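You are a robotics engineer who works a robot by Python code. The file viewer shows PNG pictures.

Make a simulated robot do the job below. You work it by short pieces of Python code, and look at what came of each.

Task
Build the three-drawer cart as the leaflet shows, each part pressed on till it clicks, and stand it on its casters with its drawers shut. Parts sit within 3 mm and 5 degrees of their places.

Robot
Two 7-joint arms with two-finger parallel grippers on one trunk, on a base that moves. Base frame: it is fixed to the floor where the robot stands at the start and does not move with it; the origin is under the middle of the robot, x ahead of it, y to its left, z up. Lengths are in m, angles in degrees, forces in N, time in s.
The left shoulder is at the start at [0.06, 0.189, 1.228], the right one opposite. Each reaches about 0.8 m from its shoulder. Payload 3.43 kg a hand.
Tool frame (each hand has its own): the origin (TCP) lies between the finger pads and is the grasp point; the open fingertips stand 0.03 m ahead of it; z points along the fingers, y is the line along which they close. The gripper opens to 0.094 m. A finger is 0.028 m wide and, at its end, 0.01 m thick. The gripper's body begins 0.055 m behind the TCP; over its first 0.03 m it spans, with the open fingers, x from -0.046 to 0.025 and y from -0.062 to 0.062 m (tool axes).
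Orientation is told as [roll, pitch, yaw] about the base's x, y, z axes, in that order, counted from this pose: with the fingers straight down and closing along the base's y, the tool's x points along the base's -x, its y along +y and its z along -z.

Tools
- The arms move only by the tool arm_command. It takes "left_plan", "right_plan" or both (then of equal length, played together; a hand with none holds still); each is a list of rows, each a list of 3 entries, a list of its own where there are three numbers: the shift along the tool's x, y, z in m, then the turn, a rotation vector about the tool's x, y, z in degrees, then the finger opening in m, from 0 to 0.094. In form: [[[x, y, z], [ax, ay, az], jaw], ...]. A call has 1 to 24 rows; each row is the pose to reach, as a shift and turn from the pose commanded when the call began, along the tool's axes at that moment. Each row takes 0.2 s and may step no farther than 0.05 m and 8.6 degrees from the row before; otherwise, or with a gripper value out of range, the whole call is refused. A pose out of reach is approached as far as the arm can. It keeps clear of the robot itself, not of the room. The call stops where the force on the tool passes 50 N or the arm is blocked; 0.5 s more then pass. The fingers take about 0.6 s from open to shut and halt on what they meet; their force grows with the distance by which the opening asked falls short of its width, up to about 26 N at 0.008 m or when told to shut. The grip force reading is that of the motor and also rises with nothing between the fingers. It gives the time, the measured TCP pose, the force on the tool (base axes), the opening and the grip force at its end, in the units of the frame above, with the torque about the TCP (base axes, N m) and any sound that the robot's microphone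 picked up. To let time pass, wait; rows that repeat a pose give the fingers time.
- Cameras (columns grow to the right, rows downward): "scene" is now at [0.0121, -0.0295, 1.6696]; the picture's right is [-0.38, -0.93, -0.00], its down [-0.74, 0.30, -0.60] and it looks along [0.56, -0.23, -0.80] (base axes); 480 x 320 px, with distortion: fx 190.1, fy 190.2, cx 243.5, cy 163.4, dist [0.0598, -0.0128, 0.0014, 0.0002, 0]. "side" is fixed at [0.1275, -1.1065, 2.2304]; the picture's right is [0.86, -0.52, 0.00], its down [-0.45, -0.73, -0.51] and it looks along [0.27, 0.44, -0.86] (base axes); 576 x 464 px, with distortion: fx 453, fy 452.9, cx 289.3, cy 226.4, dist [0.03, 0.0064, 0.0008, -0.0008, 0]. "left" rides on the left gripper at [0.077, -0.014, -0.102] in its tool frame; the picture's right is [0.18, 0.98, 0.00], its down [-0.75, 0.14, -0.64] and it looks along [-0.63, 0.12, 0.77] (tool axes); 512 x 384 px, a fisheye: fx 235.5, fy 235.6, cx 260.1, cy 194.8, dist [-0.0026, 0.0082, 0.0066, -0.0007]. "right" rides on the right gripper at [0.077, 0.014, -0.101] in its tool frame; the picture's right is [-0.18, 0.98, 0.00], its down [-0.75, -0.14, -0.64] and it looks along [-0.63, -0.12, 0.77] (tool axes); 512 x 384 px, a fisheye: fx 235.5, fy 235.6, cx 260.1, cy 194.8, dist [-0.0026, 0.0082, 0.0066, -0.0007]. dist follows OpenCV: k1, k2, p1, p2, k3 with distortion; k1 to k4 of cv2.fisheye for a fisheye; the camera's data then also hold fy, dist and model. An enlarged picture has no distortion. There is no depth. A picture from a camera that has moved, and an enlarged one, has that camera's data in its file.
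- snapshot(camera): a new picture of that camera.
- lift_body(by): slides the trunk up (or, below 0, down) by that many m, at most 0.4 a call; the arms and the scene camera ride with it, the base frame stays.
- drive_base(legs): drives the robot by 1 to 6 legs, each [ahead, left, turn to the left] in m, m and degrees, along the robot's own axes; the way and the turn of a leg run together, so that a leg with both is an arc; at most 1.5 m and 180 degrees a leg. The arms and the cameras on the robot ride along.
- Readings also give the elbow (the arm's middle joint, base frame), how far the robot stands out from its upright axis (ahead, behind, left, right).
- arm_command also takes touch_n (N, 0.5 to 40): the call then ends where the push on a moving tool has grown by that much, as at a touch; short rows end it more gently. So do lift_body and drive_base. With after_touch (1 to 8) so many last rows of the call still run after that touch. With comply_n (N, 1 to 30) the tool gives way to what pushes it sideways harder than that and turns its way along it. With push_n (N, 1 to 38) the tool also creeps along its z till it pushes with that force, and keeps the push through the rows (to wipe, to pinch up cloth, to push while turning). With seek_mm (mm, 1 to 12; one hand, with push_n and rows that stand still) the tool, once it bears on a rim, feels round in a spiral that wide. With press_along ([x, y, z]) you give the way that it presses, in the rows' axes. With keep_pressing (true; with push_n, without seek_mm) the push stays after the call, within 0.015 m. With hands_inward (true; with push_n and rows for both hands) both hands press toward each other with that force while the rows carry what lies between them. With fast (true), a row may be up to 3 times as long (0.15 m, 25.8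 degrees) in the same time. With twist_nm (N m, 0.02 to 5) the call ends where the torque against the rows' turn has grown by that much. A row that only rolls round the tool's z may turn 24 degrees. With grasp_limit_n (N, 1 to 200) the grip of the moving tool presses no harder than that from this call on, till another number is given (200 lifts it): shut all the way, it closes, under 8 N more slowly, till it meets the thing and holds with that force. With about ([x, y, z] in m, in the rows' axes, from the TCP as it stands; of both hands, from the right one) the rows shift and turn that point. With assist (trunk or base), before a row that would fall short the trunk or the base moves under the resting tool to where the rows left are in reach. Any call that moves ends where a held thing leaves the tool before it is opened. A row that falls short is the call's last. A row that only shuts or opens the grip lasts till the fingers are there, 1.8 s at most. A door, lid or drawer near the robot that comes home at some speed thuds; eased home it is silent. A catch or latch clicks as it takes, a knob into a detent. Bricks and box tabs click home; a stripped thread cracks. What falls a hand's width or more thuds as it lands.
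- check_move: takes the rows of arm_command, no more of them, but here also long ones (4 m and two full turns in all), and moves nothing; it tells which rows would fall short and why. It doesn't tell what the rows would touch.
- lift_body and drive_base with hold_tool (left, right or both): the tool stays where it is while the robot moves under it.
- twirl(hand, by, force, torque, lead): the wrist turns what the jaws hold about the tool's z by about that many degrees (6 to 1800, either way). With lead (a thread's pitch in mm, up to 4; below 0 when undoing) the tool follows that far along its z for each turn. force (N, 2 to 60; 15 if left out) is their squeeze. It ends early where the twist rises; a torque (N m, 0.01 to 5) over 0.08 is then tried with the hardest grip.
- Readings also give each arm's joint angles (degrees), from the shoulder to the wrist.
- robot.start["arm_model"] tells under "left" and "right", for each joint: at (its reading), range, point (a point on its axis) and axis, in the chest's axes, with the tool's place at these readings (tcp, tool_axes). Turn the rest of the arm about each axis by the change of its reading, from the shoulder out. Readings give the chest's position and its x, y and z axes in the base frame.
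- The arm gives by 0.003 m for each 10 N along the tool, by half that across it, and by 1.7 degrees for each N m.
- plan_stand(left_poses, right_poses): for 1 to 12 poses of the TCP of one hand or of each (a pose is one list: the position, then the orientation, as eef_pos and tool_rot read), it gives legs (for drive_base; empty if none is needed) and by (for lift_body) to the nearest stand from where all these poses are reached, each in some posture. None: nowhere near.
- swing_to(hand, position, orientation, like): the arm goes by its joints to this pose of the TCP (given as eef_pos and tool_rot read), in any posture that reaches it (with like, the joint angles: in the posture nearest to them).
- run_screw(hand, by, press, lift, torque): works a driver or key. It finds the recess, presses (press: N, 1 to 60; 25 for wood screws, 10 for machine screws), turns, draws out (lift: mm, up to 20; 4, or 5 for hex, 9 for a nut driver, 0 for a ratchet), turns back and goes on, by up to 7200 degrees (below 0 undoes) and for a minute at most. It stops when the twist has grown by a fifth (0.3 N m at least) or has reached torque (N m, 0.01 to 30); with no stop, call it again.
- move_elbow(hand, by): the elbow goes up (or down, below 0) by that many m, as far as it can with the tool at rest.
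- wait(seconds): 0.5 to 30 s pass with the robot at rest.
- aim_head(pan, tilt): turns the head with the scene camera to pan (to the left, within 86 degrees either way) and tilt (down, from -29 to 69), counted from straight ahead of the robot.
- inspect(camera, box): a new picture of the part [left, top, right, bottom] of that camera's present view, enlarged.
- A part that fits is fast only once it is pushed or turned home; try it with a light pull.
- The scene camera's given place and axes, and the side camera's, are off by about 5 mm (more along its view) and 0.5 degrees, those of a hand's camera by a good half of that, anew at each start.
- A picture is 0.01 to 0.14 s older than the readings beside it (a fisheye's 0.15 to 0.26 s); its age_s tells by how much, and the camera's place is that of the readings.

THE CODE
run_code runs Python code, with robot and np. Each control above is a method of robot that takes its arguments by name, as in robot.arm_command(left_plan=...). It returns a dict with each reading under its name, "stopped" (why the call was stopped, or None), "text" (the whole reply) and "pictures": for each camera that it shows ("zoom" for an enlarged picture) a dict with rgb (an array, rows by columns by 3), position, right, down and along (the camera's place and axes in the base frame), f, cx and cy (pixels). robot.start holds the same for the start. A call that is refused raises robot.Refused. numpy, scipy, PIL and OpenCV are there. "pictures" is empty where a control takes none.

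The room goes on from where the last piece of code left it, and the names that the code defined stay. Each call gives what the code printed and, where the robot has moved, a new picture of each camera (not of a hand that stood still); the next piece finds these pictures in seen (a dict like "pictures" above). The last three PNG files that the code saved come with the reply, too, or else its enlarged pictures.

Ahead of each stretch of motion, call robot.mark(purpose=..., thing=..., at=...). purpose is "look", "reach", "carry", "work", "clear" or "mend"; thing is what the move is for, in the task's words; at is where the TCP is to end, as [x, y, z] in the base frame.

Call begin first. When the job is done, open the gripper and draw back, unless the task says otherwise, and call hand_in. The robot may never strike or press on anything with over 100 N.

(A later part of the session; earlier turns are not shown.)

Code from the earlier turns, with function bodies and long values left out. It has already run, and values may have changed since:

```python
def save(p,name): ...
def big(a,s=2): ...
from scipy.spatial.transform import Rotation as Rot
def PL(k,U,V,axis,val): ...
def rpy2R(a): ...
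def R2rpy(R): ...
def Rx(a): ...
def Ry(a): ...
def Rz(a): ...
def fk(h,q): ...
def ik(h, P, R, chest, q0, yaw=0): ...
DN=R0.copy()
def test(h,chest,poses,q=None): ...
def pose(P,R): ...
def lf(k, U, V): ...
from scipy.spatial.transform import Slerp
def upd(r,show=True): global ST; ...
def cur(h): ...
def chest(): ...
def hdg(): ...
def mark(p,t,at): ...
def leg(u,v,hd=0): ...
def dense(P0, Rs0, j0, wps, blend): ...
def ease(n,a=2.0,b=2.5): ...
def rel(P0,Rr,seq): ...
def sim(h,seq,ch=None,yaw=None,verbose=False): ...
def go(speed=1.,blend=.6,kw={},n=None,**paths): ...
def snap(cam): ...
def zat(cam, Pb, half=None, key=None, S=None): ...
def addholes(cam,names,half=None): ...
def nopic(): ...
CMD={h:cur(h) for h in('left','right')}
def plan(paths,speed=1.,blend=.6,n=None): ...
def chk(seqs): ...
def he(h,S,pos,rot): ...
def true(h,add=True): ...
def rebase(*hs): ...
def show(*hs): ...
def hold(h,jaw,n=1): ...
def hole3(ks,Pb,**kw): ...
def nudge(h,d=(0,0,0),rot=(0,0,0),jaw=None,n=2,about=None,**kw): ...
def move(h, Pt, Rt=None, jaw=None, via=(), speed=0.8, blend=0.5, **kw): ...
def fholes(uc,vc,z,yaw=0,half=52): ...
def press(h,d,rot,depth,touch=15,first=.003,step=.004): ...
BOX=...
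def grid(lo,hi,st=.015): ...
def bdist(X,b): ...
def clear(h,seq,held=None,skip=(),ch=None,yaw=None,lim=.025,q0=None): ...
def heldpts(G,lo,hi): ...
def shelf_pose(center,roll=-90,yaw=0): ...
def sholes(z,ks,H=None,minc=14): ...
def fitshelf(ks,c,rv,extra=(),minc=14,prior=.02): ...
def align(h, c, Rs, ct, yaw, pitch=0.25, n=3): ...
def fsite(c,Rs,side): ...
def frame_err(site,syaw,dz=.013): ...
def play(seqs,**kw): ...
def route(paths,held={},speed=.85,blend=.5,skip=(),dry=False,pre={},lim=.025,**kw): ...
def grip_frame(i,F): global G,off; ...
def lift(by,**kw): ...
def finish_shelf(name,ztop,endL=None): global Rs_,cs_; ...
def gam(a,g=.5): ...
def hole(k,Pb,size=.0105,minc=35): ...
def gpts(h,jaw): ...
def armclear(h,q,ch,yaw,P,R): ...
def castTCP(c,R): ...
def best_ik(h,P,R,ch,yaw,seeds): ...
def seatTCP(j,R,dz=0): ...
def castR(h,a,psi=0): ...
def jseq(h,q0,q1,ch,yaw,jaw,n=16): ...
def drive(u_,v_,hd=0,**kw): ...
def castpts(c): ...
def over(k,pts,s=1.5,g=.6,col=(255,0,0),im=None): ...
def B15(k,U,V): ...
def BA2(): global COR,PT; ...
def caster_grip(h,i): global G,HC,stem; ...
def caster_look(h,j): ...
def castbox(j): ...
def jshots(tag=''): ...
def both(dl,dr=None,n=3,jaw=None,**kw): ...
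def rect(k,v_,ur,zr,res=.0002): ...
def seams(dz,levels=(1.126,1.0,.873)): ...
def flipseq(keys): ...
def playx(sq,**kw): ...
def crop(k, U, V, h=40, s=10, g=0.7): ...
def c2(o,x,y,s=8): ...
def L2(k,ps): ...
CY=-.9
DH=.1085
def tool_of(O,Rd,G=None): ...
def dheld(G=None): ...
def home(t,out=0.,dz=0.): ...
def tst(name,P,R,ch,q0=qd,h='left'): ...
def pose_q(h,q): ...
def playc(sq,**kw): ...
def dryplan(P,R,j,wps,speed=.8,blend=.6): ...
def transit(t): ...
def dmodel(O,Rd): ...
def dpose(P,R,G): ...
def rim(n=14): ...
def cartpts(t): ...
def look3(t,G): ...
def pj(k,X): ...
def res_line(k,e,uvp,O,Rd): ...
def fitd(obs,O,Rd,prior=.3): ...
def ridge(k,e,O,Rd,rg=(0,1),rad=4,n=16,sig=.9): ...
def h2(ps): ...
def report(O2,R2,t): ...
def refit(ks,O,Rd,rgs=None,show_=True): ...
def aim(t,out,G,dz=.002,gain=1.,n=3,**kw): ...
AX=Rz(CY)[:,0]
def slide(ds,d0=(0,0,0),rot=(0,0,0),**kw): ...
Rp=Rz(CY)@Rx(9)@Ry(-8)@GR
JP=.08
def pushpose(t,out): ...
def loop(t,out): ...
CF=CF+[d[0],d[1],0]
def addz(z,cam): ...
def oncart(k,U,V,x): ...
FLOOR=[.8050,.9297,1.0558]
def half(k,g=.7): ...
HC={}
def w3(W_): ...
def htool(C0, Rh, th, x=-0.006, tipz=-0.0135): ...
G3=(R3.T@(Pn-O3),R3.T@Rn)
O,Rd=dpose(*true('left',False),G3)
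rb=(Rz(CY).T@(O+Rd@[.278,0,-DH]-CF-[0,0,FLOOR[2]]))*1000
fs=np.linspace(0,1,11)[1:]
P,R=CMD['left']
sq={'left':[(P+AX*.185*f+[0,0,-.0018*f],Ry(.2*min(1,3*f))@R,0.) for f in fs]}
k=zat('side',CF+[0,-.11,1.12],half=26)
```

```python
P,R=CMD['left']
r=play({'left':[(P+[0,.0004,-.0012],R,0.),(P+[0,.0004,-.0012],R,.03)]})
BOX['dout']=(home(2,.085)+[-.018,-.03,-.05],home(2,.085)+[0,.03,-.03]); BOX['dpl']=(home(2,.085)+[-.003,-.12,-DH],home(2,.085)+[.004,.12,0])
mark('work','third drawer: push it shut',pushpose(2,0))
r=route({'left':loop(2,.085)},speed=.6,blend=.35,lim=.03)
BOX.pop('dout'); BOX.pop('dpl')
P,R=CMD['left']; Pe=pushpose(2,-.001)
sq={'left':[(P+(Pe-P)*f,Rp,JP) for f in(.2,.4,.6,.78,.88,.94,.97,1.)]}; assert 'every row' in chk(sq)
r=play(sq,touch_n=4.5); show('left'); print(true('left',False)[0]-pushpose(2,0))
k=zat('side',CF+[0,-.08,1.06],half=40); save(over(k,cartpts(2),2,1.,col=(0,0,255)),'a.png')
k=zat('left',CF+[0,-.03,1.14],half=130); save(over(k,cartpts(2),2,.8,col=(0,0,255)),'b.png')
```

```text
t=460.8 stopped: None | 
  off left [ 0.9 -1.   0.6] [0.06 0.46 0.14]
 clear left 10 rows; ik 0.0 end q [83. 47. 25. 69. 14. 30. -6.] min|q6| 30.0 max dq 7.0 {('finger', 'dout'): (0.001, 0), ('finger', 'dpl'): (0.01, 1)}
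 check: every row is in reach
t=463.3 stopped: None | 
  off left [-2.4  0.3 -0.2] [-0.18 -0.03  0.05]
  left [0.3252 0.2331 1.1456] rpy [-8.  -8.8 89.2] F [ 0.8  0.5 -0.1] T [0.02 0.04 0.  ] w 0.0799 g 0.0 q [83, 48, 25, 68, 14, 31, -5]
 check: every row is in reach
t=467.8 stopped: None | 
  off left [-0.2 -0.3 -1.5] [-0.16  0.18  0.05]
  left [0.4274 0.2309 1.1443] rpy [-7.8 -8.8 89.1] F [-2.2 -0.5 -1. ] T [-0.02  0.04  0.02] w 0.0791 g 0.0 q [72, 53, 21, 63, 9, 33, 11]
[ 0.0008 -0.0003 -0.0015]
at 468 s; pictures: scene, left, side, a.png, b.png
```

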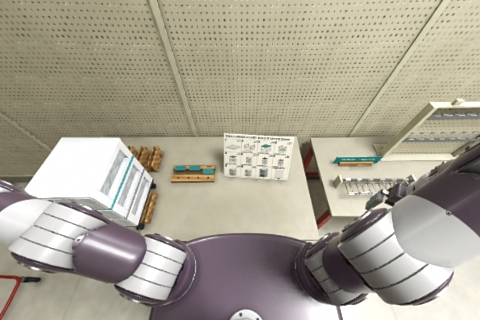

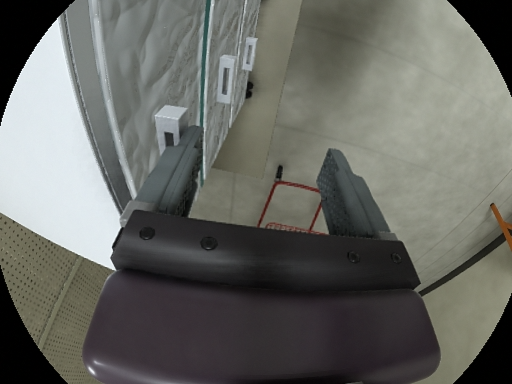

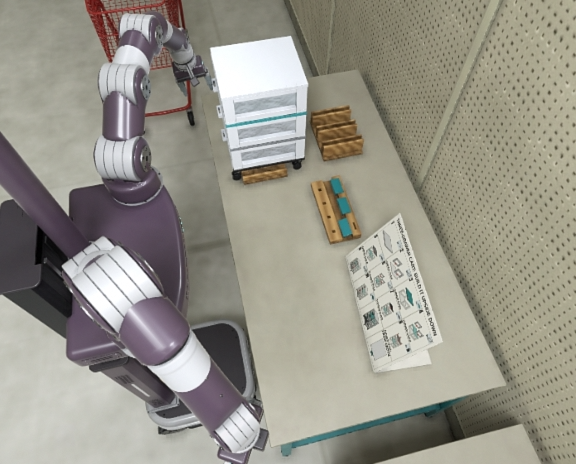

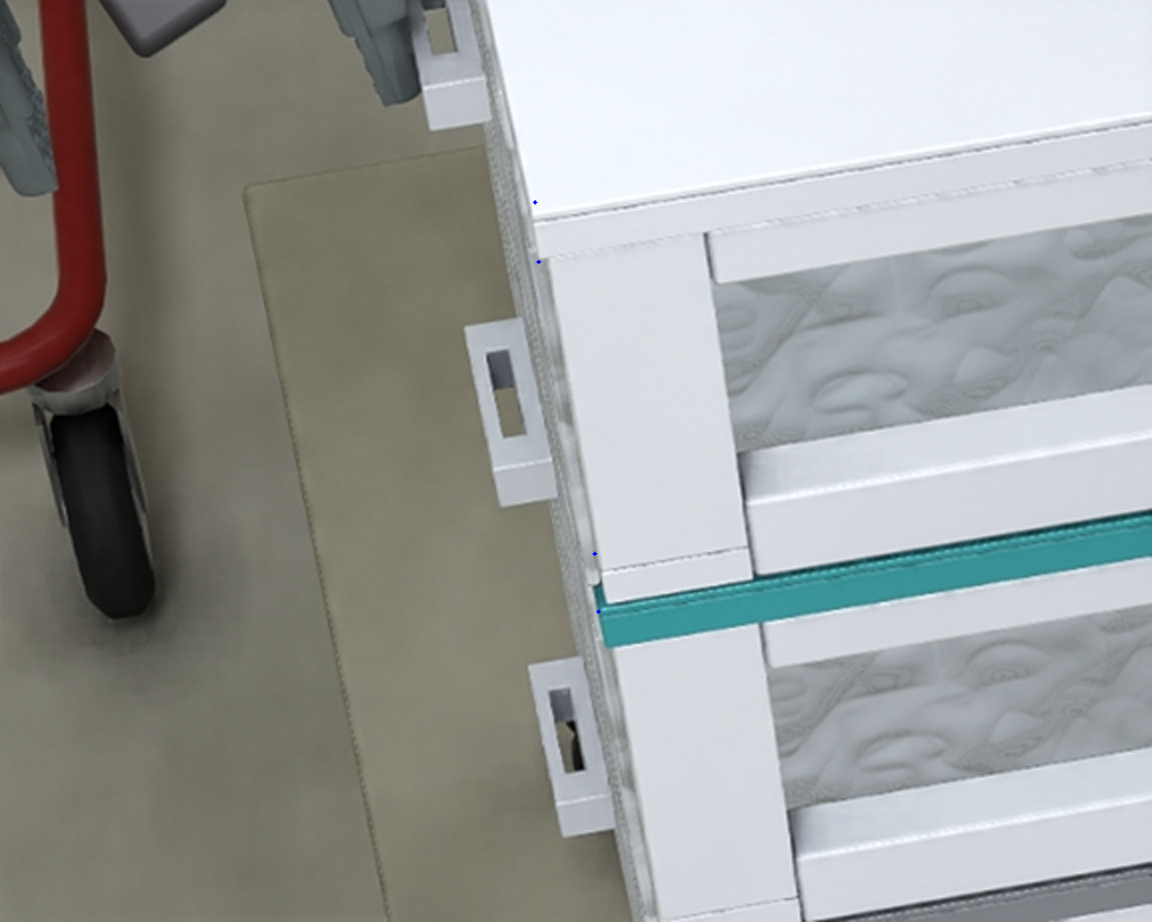

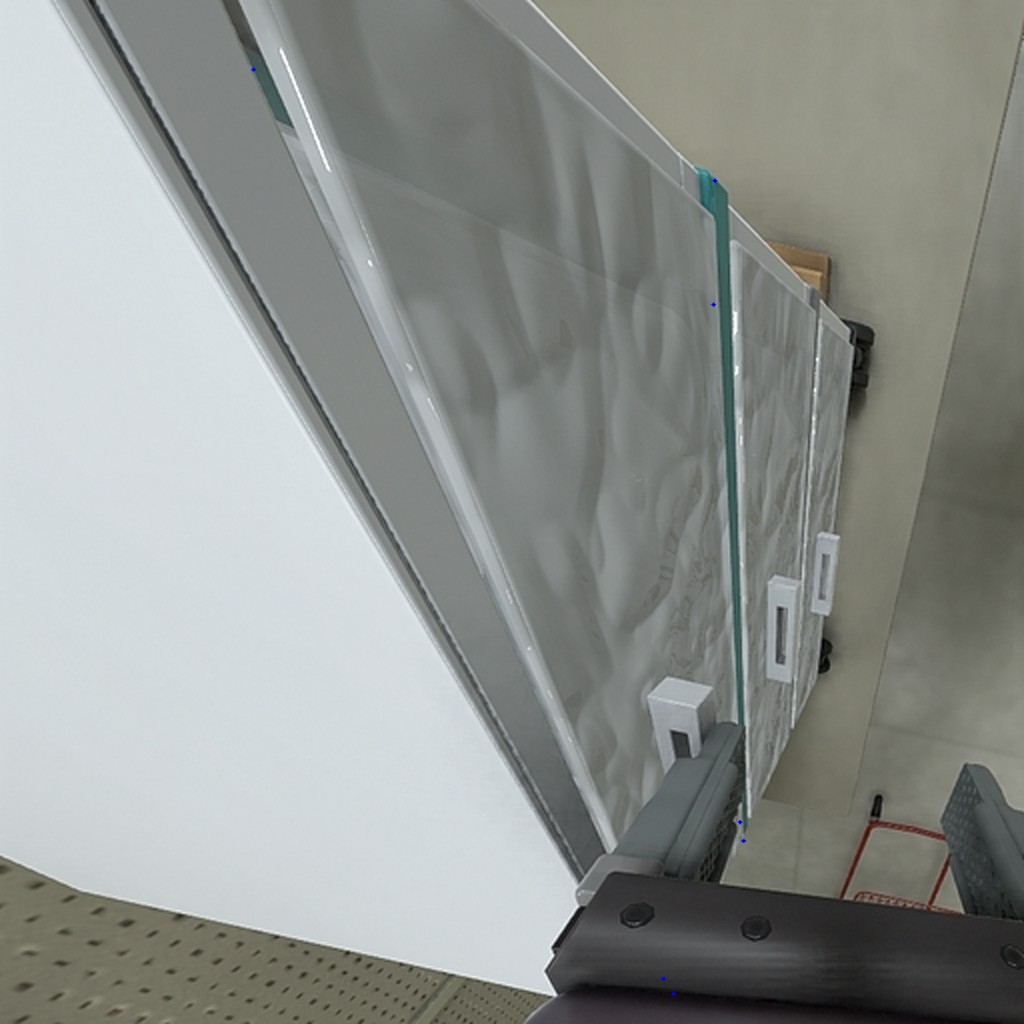

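```python
BOX['lugs']=([.477,.20,.86],[.50,.265,1.14])
for c_ in([.245,-.39,1.27],[.27,-.39,1.29]):
    print(c_)
    tst('h1',*htool(HC[1].mean(0),np.eye(3),30),c_,[20,70,15,50,0,15,-20]); tst('h2',*htool(HC[2].mean(0),np.eye(3),30),c_,[10,70,15,50,0,15,-10]); tst('h3',*htool(HC[3].mean(0),Ry(-17.4),10),c_,[0,70,15,50,0,15,0])
    for t,th in((0,30),(1,30),(2,10)): tst('place%d'%t,*htool(home(t)+[-.0215,0,-.025],Rz(CY),th),c_,[78,50,20,70,50,45,-110])
for th in(10,20,25,30,35):
    P,R=htool(home(0)+[-.0215,0,-.025],Rz(CY),th); g=gpts('left',.076)
    X={k:np.vstack([v@R.T+P+[0,0,z] for z in(0,.015,.03)]) for k,v in g.items()}
    up=(home(1)+[-.018,-.026,-.047],home(1)+[0,.026,-.03]); fr=(CF+[-.003,-.13,.8],CF+[.1,.13,1.185])
    wr=np.vstack([np.linspace(P-R[:,2]*.205,P-R[:,2]*.12,8)+[0,0,z] for z in(0,.03)])
    print(th,{k:(round(float(bdist(v,up).min()),3),round(float(bdist(v,fr).min()),3)) for k,v in X.items()},'wrist',round(bdist(wr,up).min()-.043,3),round(bdist(wr,fr).min()-.043,3))
```

```text
[0.245, -0.39, 1.27]
h1             [ 0.858 -0.041  0.797] q [ 19.  91.  34.  13.  34.  17. -50.] err 0.0
h2             [ 0.858 -0.136  0.797] q [  8.  95.   0.  60. -37.  -7.  30.] err 0.0
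h3             [ 0.838 -0.227  0.786] q [ -3.  89.  13.  55.  17.  -5. -14.] err 0.0
place0         [0.455 0.234 0.909] q [  84.   59.   31.   65.   57.   36. -135.] err 0.0
place1         [0.455 0.234 1.034] q [  84.   41.   27.   80.   49.   41. -125.] err 0.0
place2         [0.465 0.234 1.159] q [ 74.  30.  15.  82.  12.  51. -82.] err 0.0
[0.27, -0.39, 1.29]
h1             [ 0.858 -0.041  0.797] q [ 20.  91.  43.   4.  37.  17. -54.] err 0.0
h2             [ 0.858 -0.136  0.797] q [  9.  91.  12.  56. -25. -10.  17.] err 0.0
h3             [ 0.838 -0.227  0.786] q [-4. 87. 23. 52. 11. -9. -8.] err 0.0
place0         [0.455 0.234 0.909] q [  87.   62.   31.   63.   57.   37. -138.] err 0.0
place1         [0.455 0.234 1.034] q [  87.   43.   28.   79.   50.   41. -129.] err 0.0
place2         [0.465 0.234 1.159] q [ 77.  30.  17.  84.  13.  48. -87.] err 0.0
10 {'finger': (0.015, 0.01), 'body': (-0.006, -0.005), 'cam': (0.087, 0.102)} wrist -0.003 0.008
20 {'finger': (0.025, 0.011), 'body': (-0.0, 0.014), 'cam': (0.104, 0.119)} wrist 0.02 0.033
25 {'finger': (0.03, 0.011), 'body': (0.009, 0.024), 'cam': (0.111, 0.126)} wrist 0.031 0.045
30 {'finger': (0.035, 0.012), 'body': (0.019, 0.034), 'cam': (0.118, 0.133)} wrist 0.042 0.057
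35 {'finger': (0.039, 0.013), 'body': (0.029, 0.043), 'cam': (0.125, 0.138)} wrist 0.053 0.068
at 468 s; pictures: none, as the robot has not moved
```

```python
def hgrip(th,x,z):   # tool in the handle's frame (origin: centre of its top); x,z: middle of the fingertip's edge
    R=Ry(-th)@DN; return np.array([x,0,z])-R[:,2]*.0305,R
GH={1:hgrip(26,-.009,-.0047),2:hgrip(26,-.009,-.0047),3:hgrip(8,-.001,-.0065)}
HP={1:(HC[1].mean(0),np.eye(3)),2:(HC[2].mean(0),np.eye(3)),3:(HC[3].mean(0),Ry(-17.4))}
def hseat(t,dz=0.): return home(t)+Rz(CY)@[-.0213,0,-.0253+dz],Rz(CY)
for c_ in([.215,-.41,1.19],[.225,-.40,1.17],[.235,-.40,1.19]):
    print(c_)
    for i in(1,2,3): tst('h%d'%i,*tool_of(*HP[i],GH[i]),c_,[10,65,15,55,0,20,-10]); P,R=tool_of(*HP[i],GH[i]); tst('  above',P+[-.02,0,.06],R,c_,[10,55,20,65,0,20,-10])
    for t in(0,1): tst('place%d'%t,*tool_of(*hseat(t,.02),GH[t+1]),c_,[78,45,20,70,50,45,-110])
    tst('place2',*tool_of(*hseat(2,.02),GH[3]),np.array(c_)+[0,0,.16],[78,45,20,70,10,45,-80])
```

```text
[0.215, -0.41, 1.19]
h1             [ 0.857 -0.041  0.799] q [ 20.  83.  16.  36.  23.  22. -40.] err 0.0
  above        [ 0.837 -0.041  0.859] q [ 21.  63.  29.  46.  27.  20. -45.] err 0.0
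h2             [ 0.857 -0.136  0.799] q [ 10.  75.  23.  44.  19.  13. -27.] err 0.0
  above        [ 0.837 -0.136  0.859] q [ 10.  57.  33.  53.  22.  12. -31.] err 0.0
h3             [ 0.843 -0.227  0.792] q [-1. 74. 21. 53. -3.  7.  4.] err 0.0
  above        [ 0.823 -0.227  0.852] q [-1. 58. 28. 64. -4.  5.  5.] err 0.0
place0         [0.454 0.234 0.931] q [  79.   48.   24.   73.   43.   39. -114.] err 0.0
place1         [0.454 0.234 1.056] q [  79.   35.   18.   78.   34.   50. -102.] err 0.0
place2         [0.471 0.234 1.183] q [ 70.  39.  18.  72.  10.  49. -77.] err 0.0
[0.225, -0.4, 1.17]
h1             [ 0.857 -0.041  0.799] q [ 19.  73.  25.  40.  26.  19. -42.] err 0.0
  above        [ 0.837 -0.041  0.859] q [ 20.  56.  34.  50.  28.  18. -45.] err 0.0
h2             [ 0.857 -0.136  0.799] q [  9.  67.  29.  48.  20.  11. -27.] err 0.0
  above        [ 0.837 -0.136  0.859] q [  9.  51.  36.  57.  22.  11. -30.] err 0.0
h3             [ 0.843 -0.227  0.792] q [-2. 66. 28. 55. -8.  6. 10.] err 0.0
  above        [ 0.823 -0.227  0.852] q [ -2.  50.  35.  64. -10.   5.  11.] err 0.0
place0         [0.454 0.234 0.931] q [  80.   43.   25.   77.   43.   39. -115.] err 0.0
place1         [0.454 0.234 1.056] q [  80.   31.   18.   81.   34.   51. -102.] err 0.0
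place2         [0.471 0.234 1.183] q [ 70.  35.  18.  75.  10.  49. -78.] err 0.0
[0.235, -0.4, 1.19]
h1             [ 0.857 -0.041  0.799] q [ 20.  74.  29.  36.  28.  18. -45.] err 0.0
  above        [ 0.837 -0.041  0.859] q [ 20.  56.  40.  45.  31.  17. -48.] err 0.0
h2             [ 0.857 -0.136  0.799] q [  9.  68.  35.  43.  22.  10. -30.] err 0.0
  above        [ 0.837 -0.136  0.859] q [  9.  50.  44.  51.  24.  10. -33.] err 0.0
h3             [ 0.843 -0.227  0.792] q [ -2.  66.  34.  50. -10.   5.  12.] err 0.0
  above        [ 0.823 -0.227  0.852] q [ -2.  49.  43.  58. -12.   5.  14.] err 0.0
place0         [0.454 0.234 0.931] q [  81.   45.   26.   76.   44.   38. -118.] err 0.0
place1         [0.454 0.234 1.056] q [  81.   32.   19.   81.   35.   49. -106.] err 0.0
place2         [0.471 0.234 1.183] q [ 72.  36.  20.  76.  10.  46. -80.] err 0.0
at 468 s; pictures: none, as the robot has not moved
```

```python
PH1,RH1=tool_of(*HP[1],GH[1])
P,R=CMD['left']
paths={'left':[(P+[-.045,-.03,.02],Rp,.08),(np.array([.41,-.01,1.19]),Rz(55)@DN,.086),(np.array([.66,-.12,1.16]),Ry(-12)@DN,.086)]}
mark('reach','first handle',PH1)
r=route(paths,speed=.9,blend=.6,lim=.04)
r=drive(.205,-.41,0); r=lift(1.18-chest()[2]); show()
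```

```text
clear left 16 rows; ik 0.0 end q [ 22.  32.  35.  83.  13.  20. -34.] min|q6| 17.0 max dq 8.0 {('finger', 'cart'): (0.028, 0), ('finger', 'lugs'): (0.012, 0)}
 check: every row is in reach
t=472.1 stopped: None | 
  off left [ 2.4  2.5 -2.2] [ 0.24 -0.19  0.07]
  left [ 0.6624 -0.1175  1.1578] rpy [  0.2 -12.2   0. ] F [-0.1  0.4 -0.4] T [0.02 0.01 0.01] w 0.086 g 0.0 q [23, 32, 35, 82, 14, 20, -34]
t=473.7 stopped: None | 
  chest [ 0.2114 -0.405   1.4091] heading 0.03
t=477.0 stopped: None | 
  chest [ 0.2085 -0.4106  1.1804]
  left [ 0.6913 -0.0618  0.929 ] rpy [  0.2 -12.4   0.5] F [ 0.4 -0.7  0.1] T [-0.01 -0.01  0.03] w 0.086 g 0.0 q [23, 32, 36, 82, 14, 20, -34]
  right [ 0.4278 -0.8516  1.0572] rpy [  0.    0.  -30.3] F [ 0.9  0.9 -0.1] T [0.02 0.01 0.  ] w 0.0944 g 0.1 q [58, 0, 31, 113, 0, 36, -28]
at 477 s; pictures: scene, right, left, side
```

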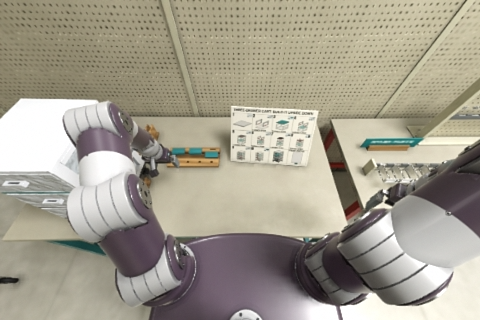

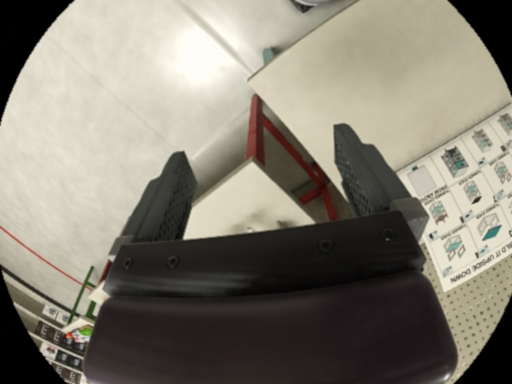

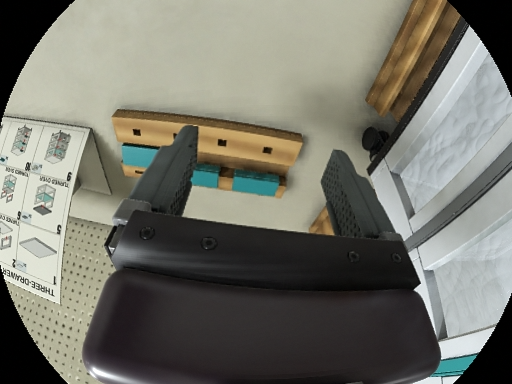

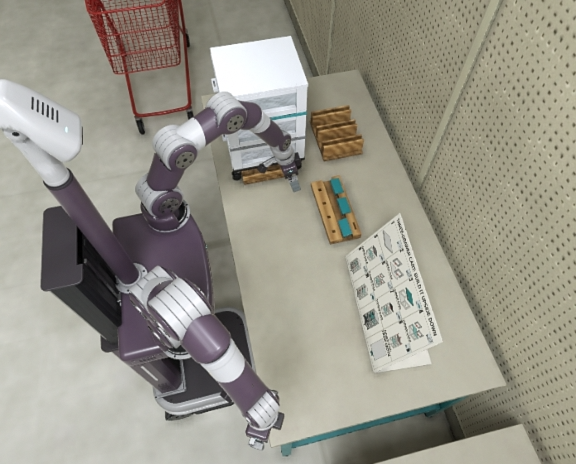

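```python
paths={'left':[(PH1-RH1[:,2]*.07,RH1,.086),(PH1-RH1[:,2]*.022,RH1,.086)]}
r=route(paths,speed=.8,blend=.5,lim=.03,skip=['tray'])
def hpts(C0,Rh): return [np.array(C0)+Rh@[x,y,0] for x in(-.017,.017) for y in(-.035,.035)]
a=zat('left',HP[1][0],half=110); save(over(a,hpts(*HP[1]),2,.8),'a.png')
def slotpts(t): return [home(t)+Rz(CY)@[-.0095+x,y,-.0303] for x in(-.003,.003) for y in(-.0157,.0157)]
LS={t:zat('side',home(t)+[-.01,0,-.03],half=12) for t in range(3)}; LC={t:zat('scene',home(t)+[-.01,0,-.03],half=14) for t in range(3)}
save(np.vstack([over(LS[t],slotpts(t),1,1.)[70:400] for t in range(3)]),'b.png'); save(np.vstack([over(LC[t],slotpts(t),1,1.) for t in range(3)]),'c.png')
```

```text
clear left 7 rows; ik 0.0 end q [ 20.  75.  20.  40.  24.  22. -41.] min|q6| 18.0 max dq 9.0 {}
 check: every row is in reach
t=478.9 stopped: None | 
  off left [ 0.7 -1.2 -4.1] [-0.34  0.26  0.14]
  left [ 0.8483 -0.0427  0.8149] rpy [ -0.4 -25.7   0.3] F [ 0.6  0.1 -0.6] T [ 0.01 -0.01  0.02] w 0.086 g 0.1 q [20, 76, 21, 39, 25, 22, -41]
at 479 s; pictures: scene, left, side, a.png, b.png, c.png
```

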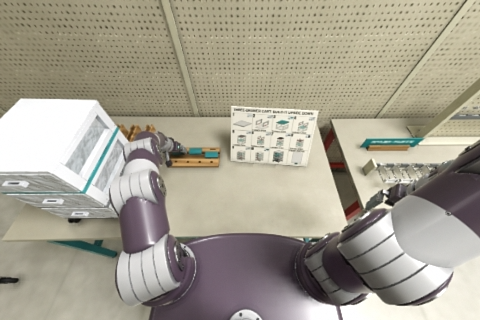

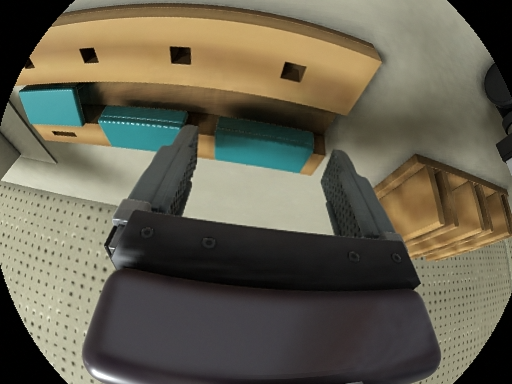

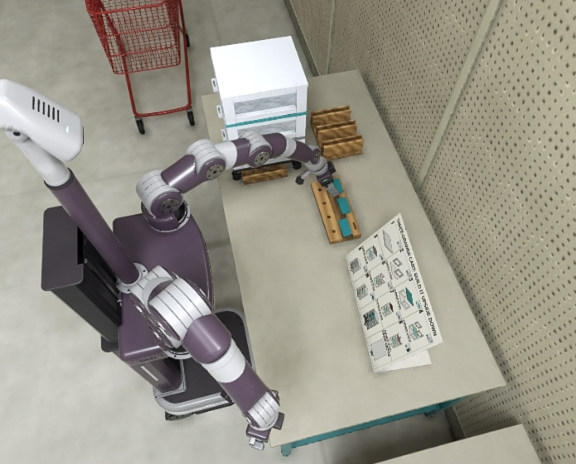

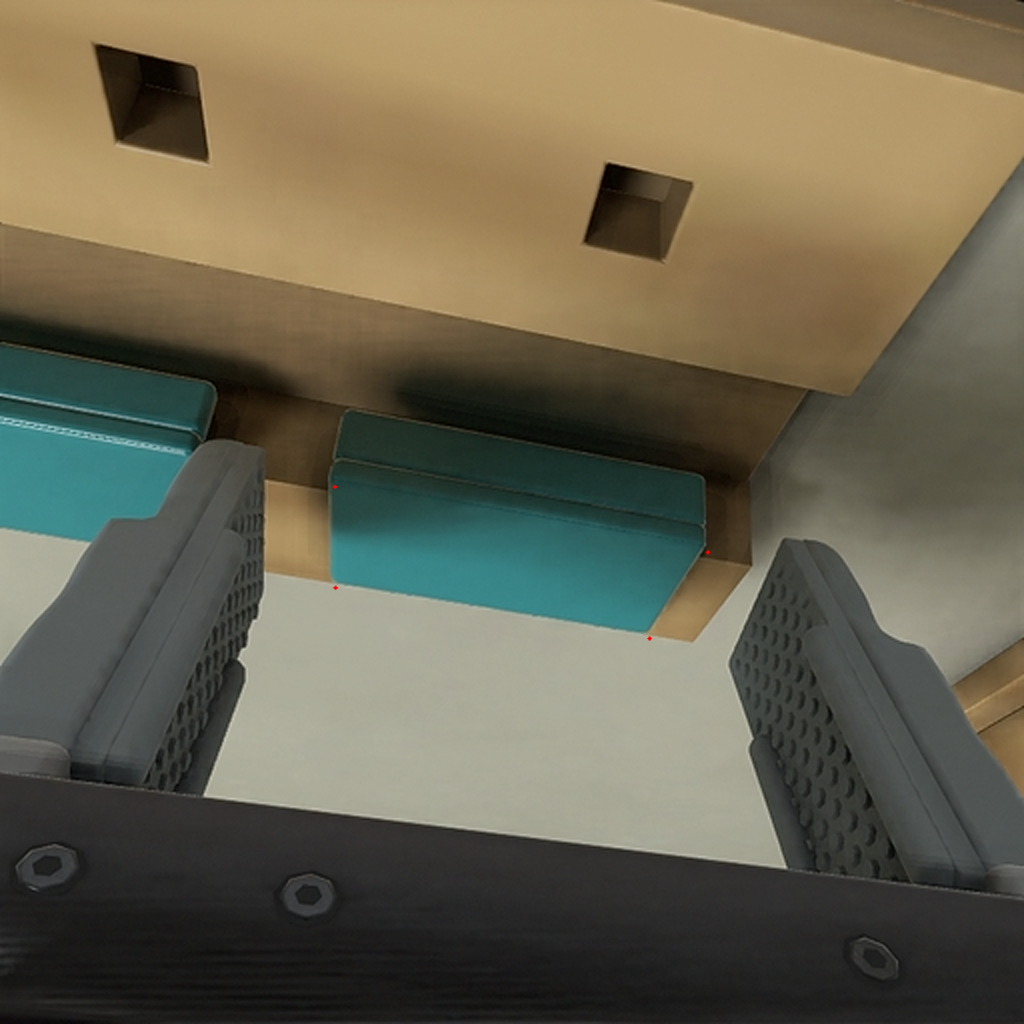

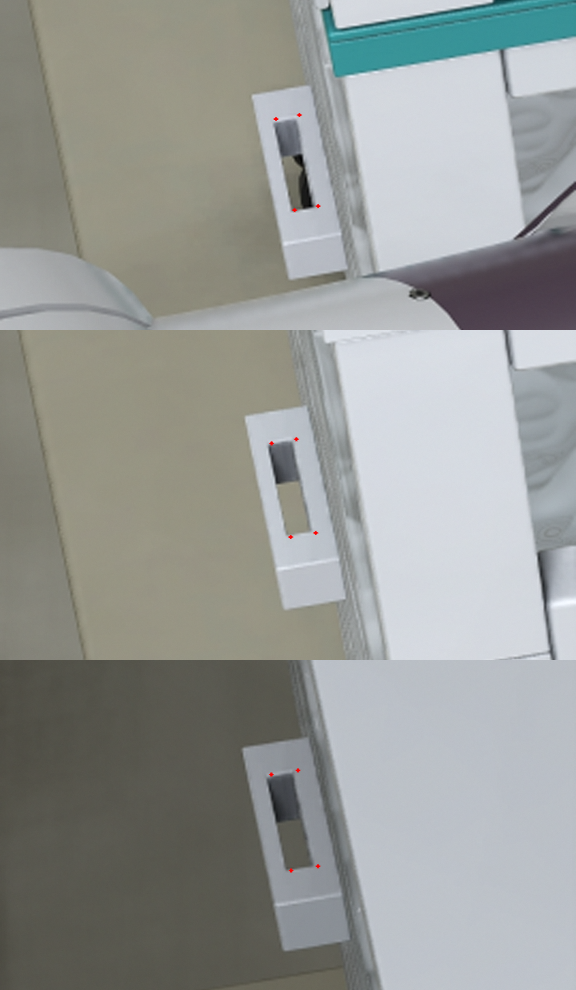

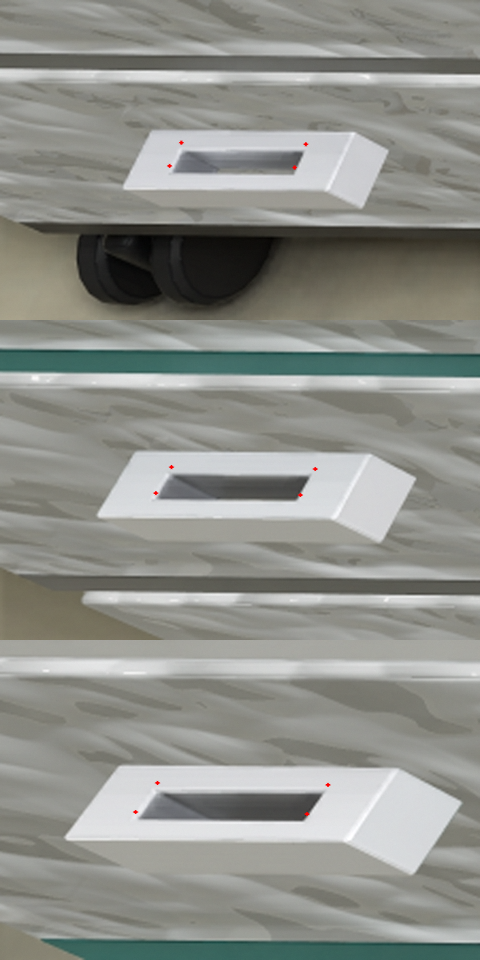

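```python
def goto(Pt,Rt,jaw,n=3,gain=.5,**kw):
    Pn,Rn=true('left',False); P,R=CMD['left']
    Pg=Pt+gain*(P-Pn); Rg=Rot.from_rotvec(gain*Rot.from_matrix(R@Rn.T).as_rotvec()).as_matrix()@Rt
    sl=Slerp([0,1],Rot.from_matrix([R,Rg])); r=play({'left':[(P+(Pg-P)*f,sl(f).as_matrix(),jaw) for f in np.arange(1,n+1)/n]},**kw)
    show('left'); Pn,Rn=true('left',False); print('  to target',((Pn-Pt)*1000).round(1),np.degrees(Rot.from_matrix(Rn@Rt.T).as_rotvec()).round(2)); return r
print([PL(a,*p,2,.7760) for p in[(333,483),(703,547),(648,632),(333,582)]])
r=goto(PH1+[-.0003,0,0],RH1,.086,n=3,touch_n=3.5)
a=zat('left',HP[1][0],half=110); save(over(a,hpts(*HP[1]),2,.8),'a.png')
k=zat('side',HP[1][0],half=15); save(big(half(k),2),'b.png')
```

```text
[array([ 0.8624, -0.0768,  0.776 ]), array([ 0.862 , -0.0075,  0.776 ]), array([ 0.8949, -0.0072,  0.776 ]), array([ 0.8954, -0.077 ,  0.776 ])]
t=480.0 stopped: None | 
  off left [ 0.3  1.  -1.1] [-0.    0.41  0.14]
  left [ 0.857  -0.04    0.7995] rpy [  0.1 -25.7   0. ] F [ 0.5 -0.2 -1. ] T [0.03 0.01 0.02] w 0.086 g 0.1 q [20, 82, 16, 35, 21, 24, -38]
  to target [0.1 1.4 0.3] [0.12 0.32 0.09]
at 480 s; pictures: scene, left, side, a.png, b.png
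```

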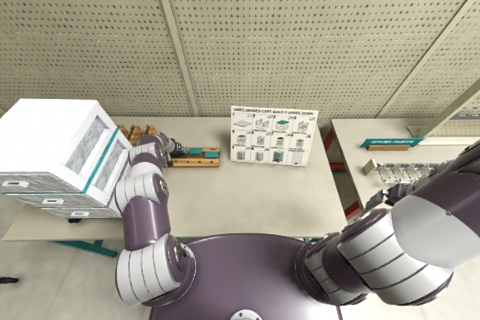

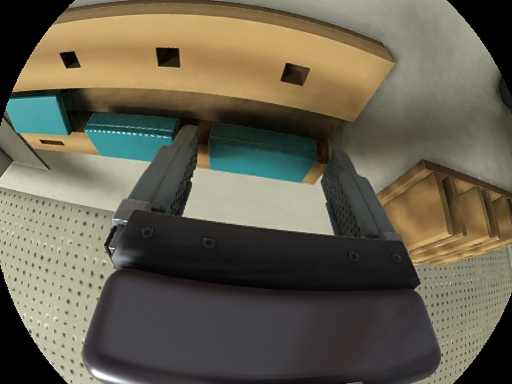

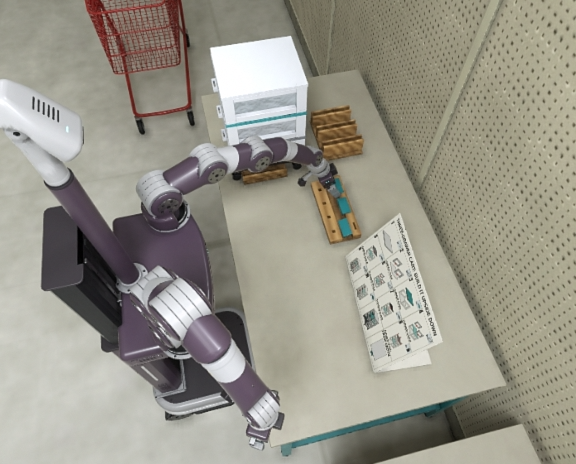

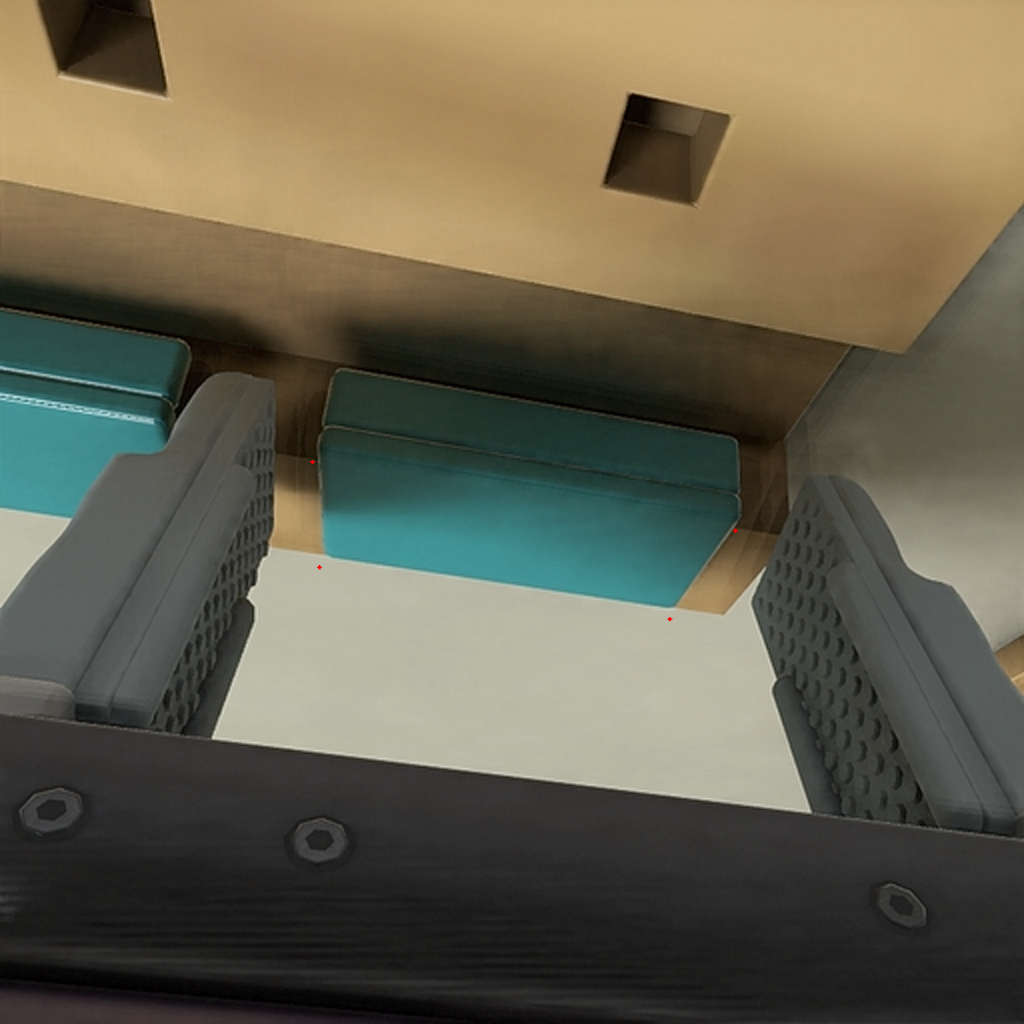

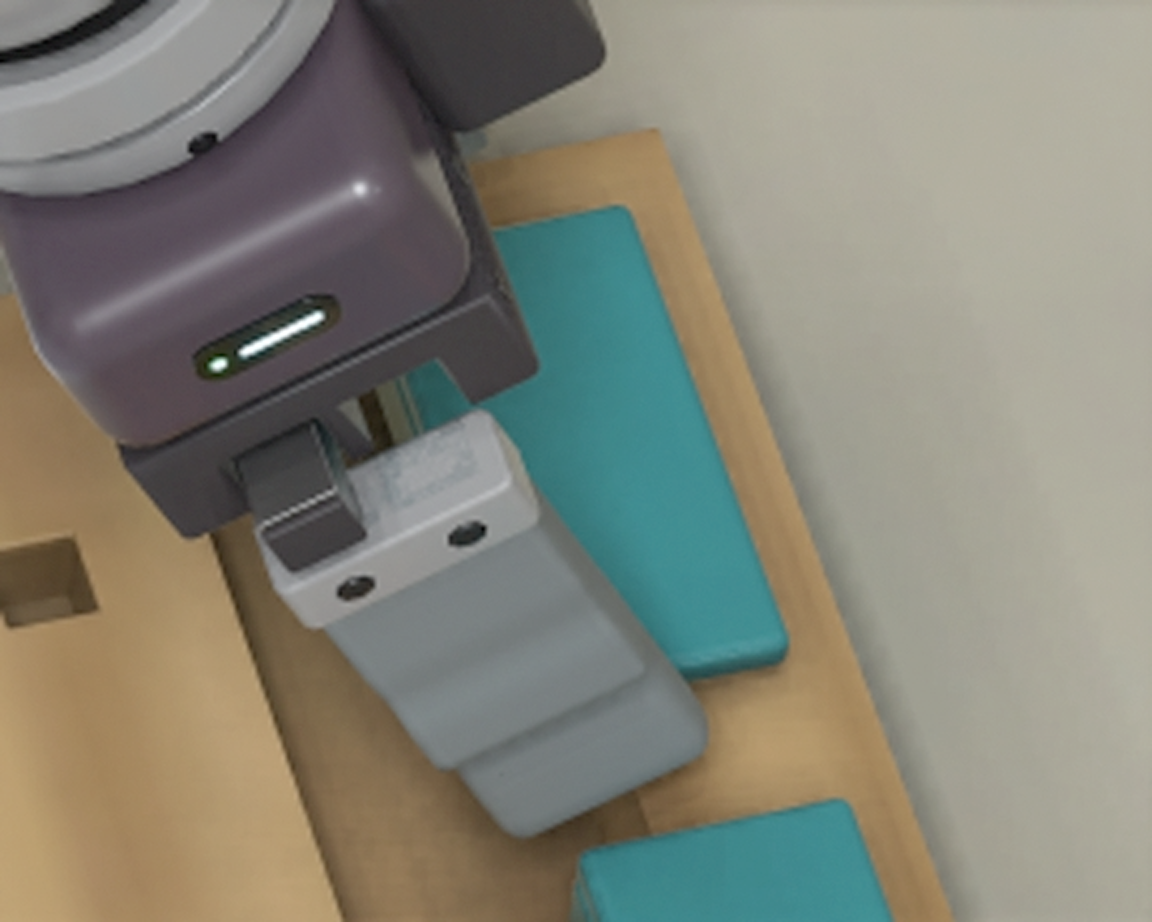

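```python
P,R=CMD['left']; Pn,_=true('left',False); Pt=np.r_[P[0],P[1]+.0002,Pn[2]-.0008]
r=play({'left':[(Pt,R,.086),(Pt,R,0.)]}); show('left')
Pg,Rg=true('left',False); print((Pg-PH1)*1000)
a0=zat('left',HP[1][0],half=110)
mark('carry','first handle',tool_of(*hseat(0),GH[1])[0])
P,R=CMD['left']
r=play({'left':[(P+[0,0,z],R,0.) for z in(.003,.009,.018,.03,.04)]},touch_n=12); show('left')
Pn,Rn=true('left',False); GHm=(Pg-HP[1][0],Rg)
a=zat('left',Pn+Rn[:,2]*.035,half=100); save(over(a,hpts(*dpose(Pn,Rn,GHm)),2,.7),'a.png')
k=zat('side',Pn+Rn[:,2]*.035,half=15); save(over(k,hpts(*dpose(Pn,Rn,GHm)),2,.7),'b.png')
kr=zat('right',Pn+Rn[:,2]*.035,half=12); save(over(kr,hpts(*dpose(Pn,Rn,GHm)),2,.7),'c.png')
```

```text
t=481.1 stopped: None | 
  off left [-0.4 -0.2 -0.2] [ 0.02 -0.04 -0.01]
  left [ 0.8564 -0.0407  0.7985] rpy [  0.2 -26.   -0.1] F [-0.9 -0.2  1. ] T [ 0.04  0.   -0.02] w 0.0713 g 25.5 q [20, 83, 16, 34, 22, 23, -38]
[-0.8689  0.7168 -0.7301]
t=483.3 stopped: None | 
  off left [0.8 2.4 1. ] [ 0.04 -0.06  0.01]
  left [ 0.8575 -0.0381  0.8397] rpy [  0.2 -26.   -0.1] F [ 0.2  0.3 -0.4] T [-0.02 -0.01 -0.01] w 0.0713 g 26.2 q [20, 74, 19, 40, 22, 24, -38]
at 483 s; pictures: scene, left, side, a.png, b.png, c.png
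```

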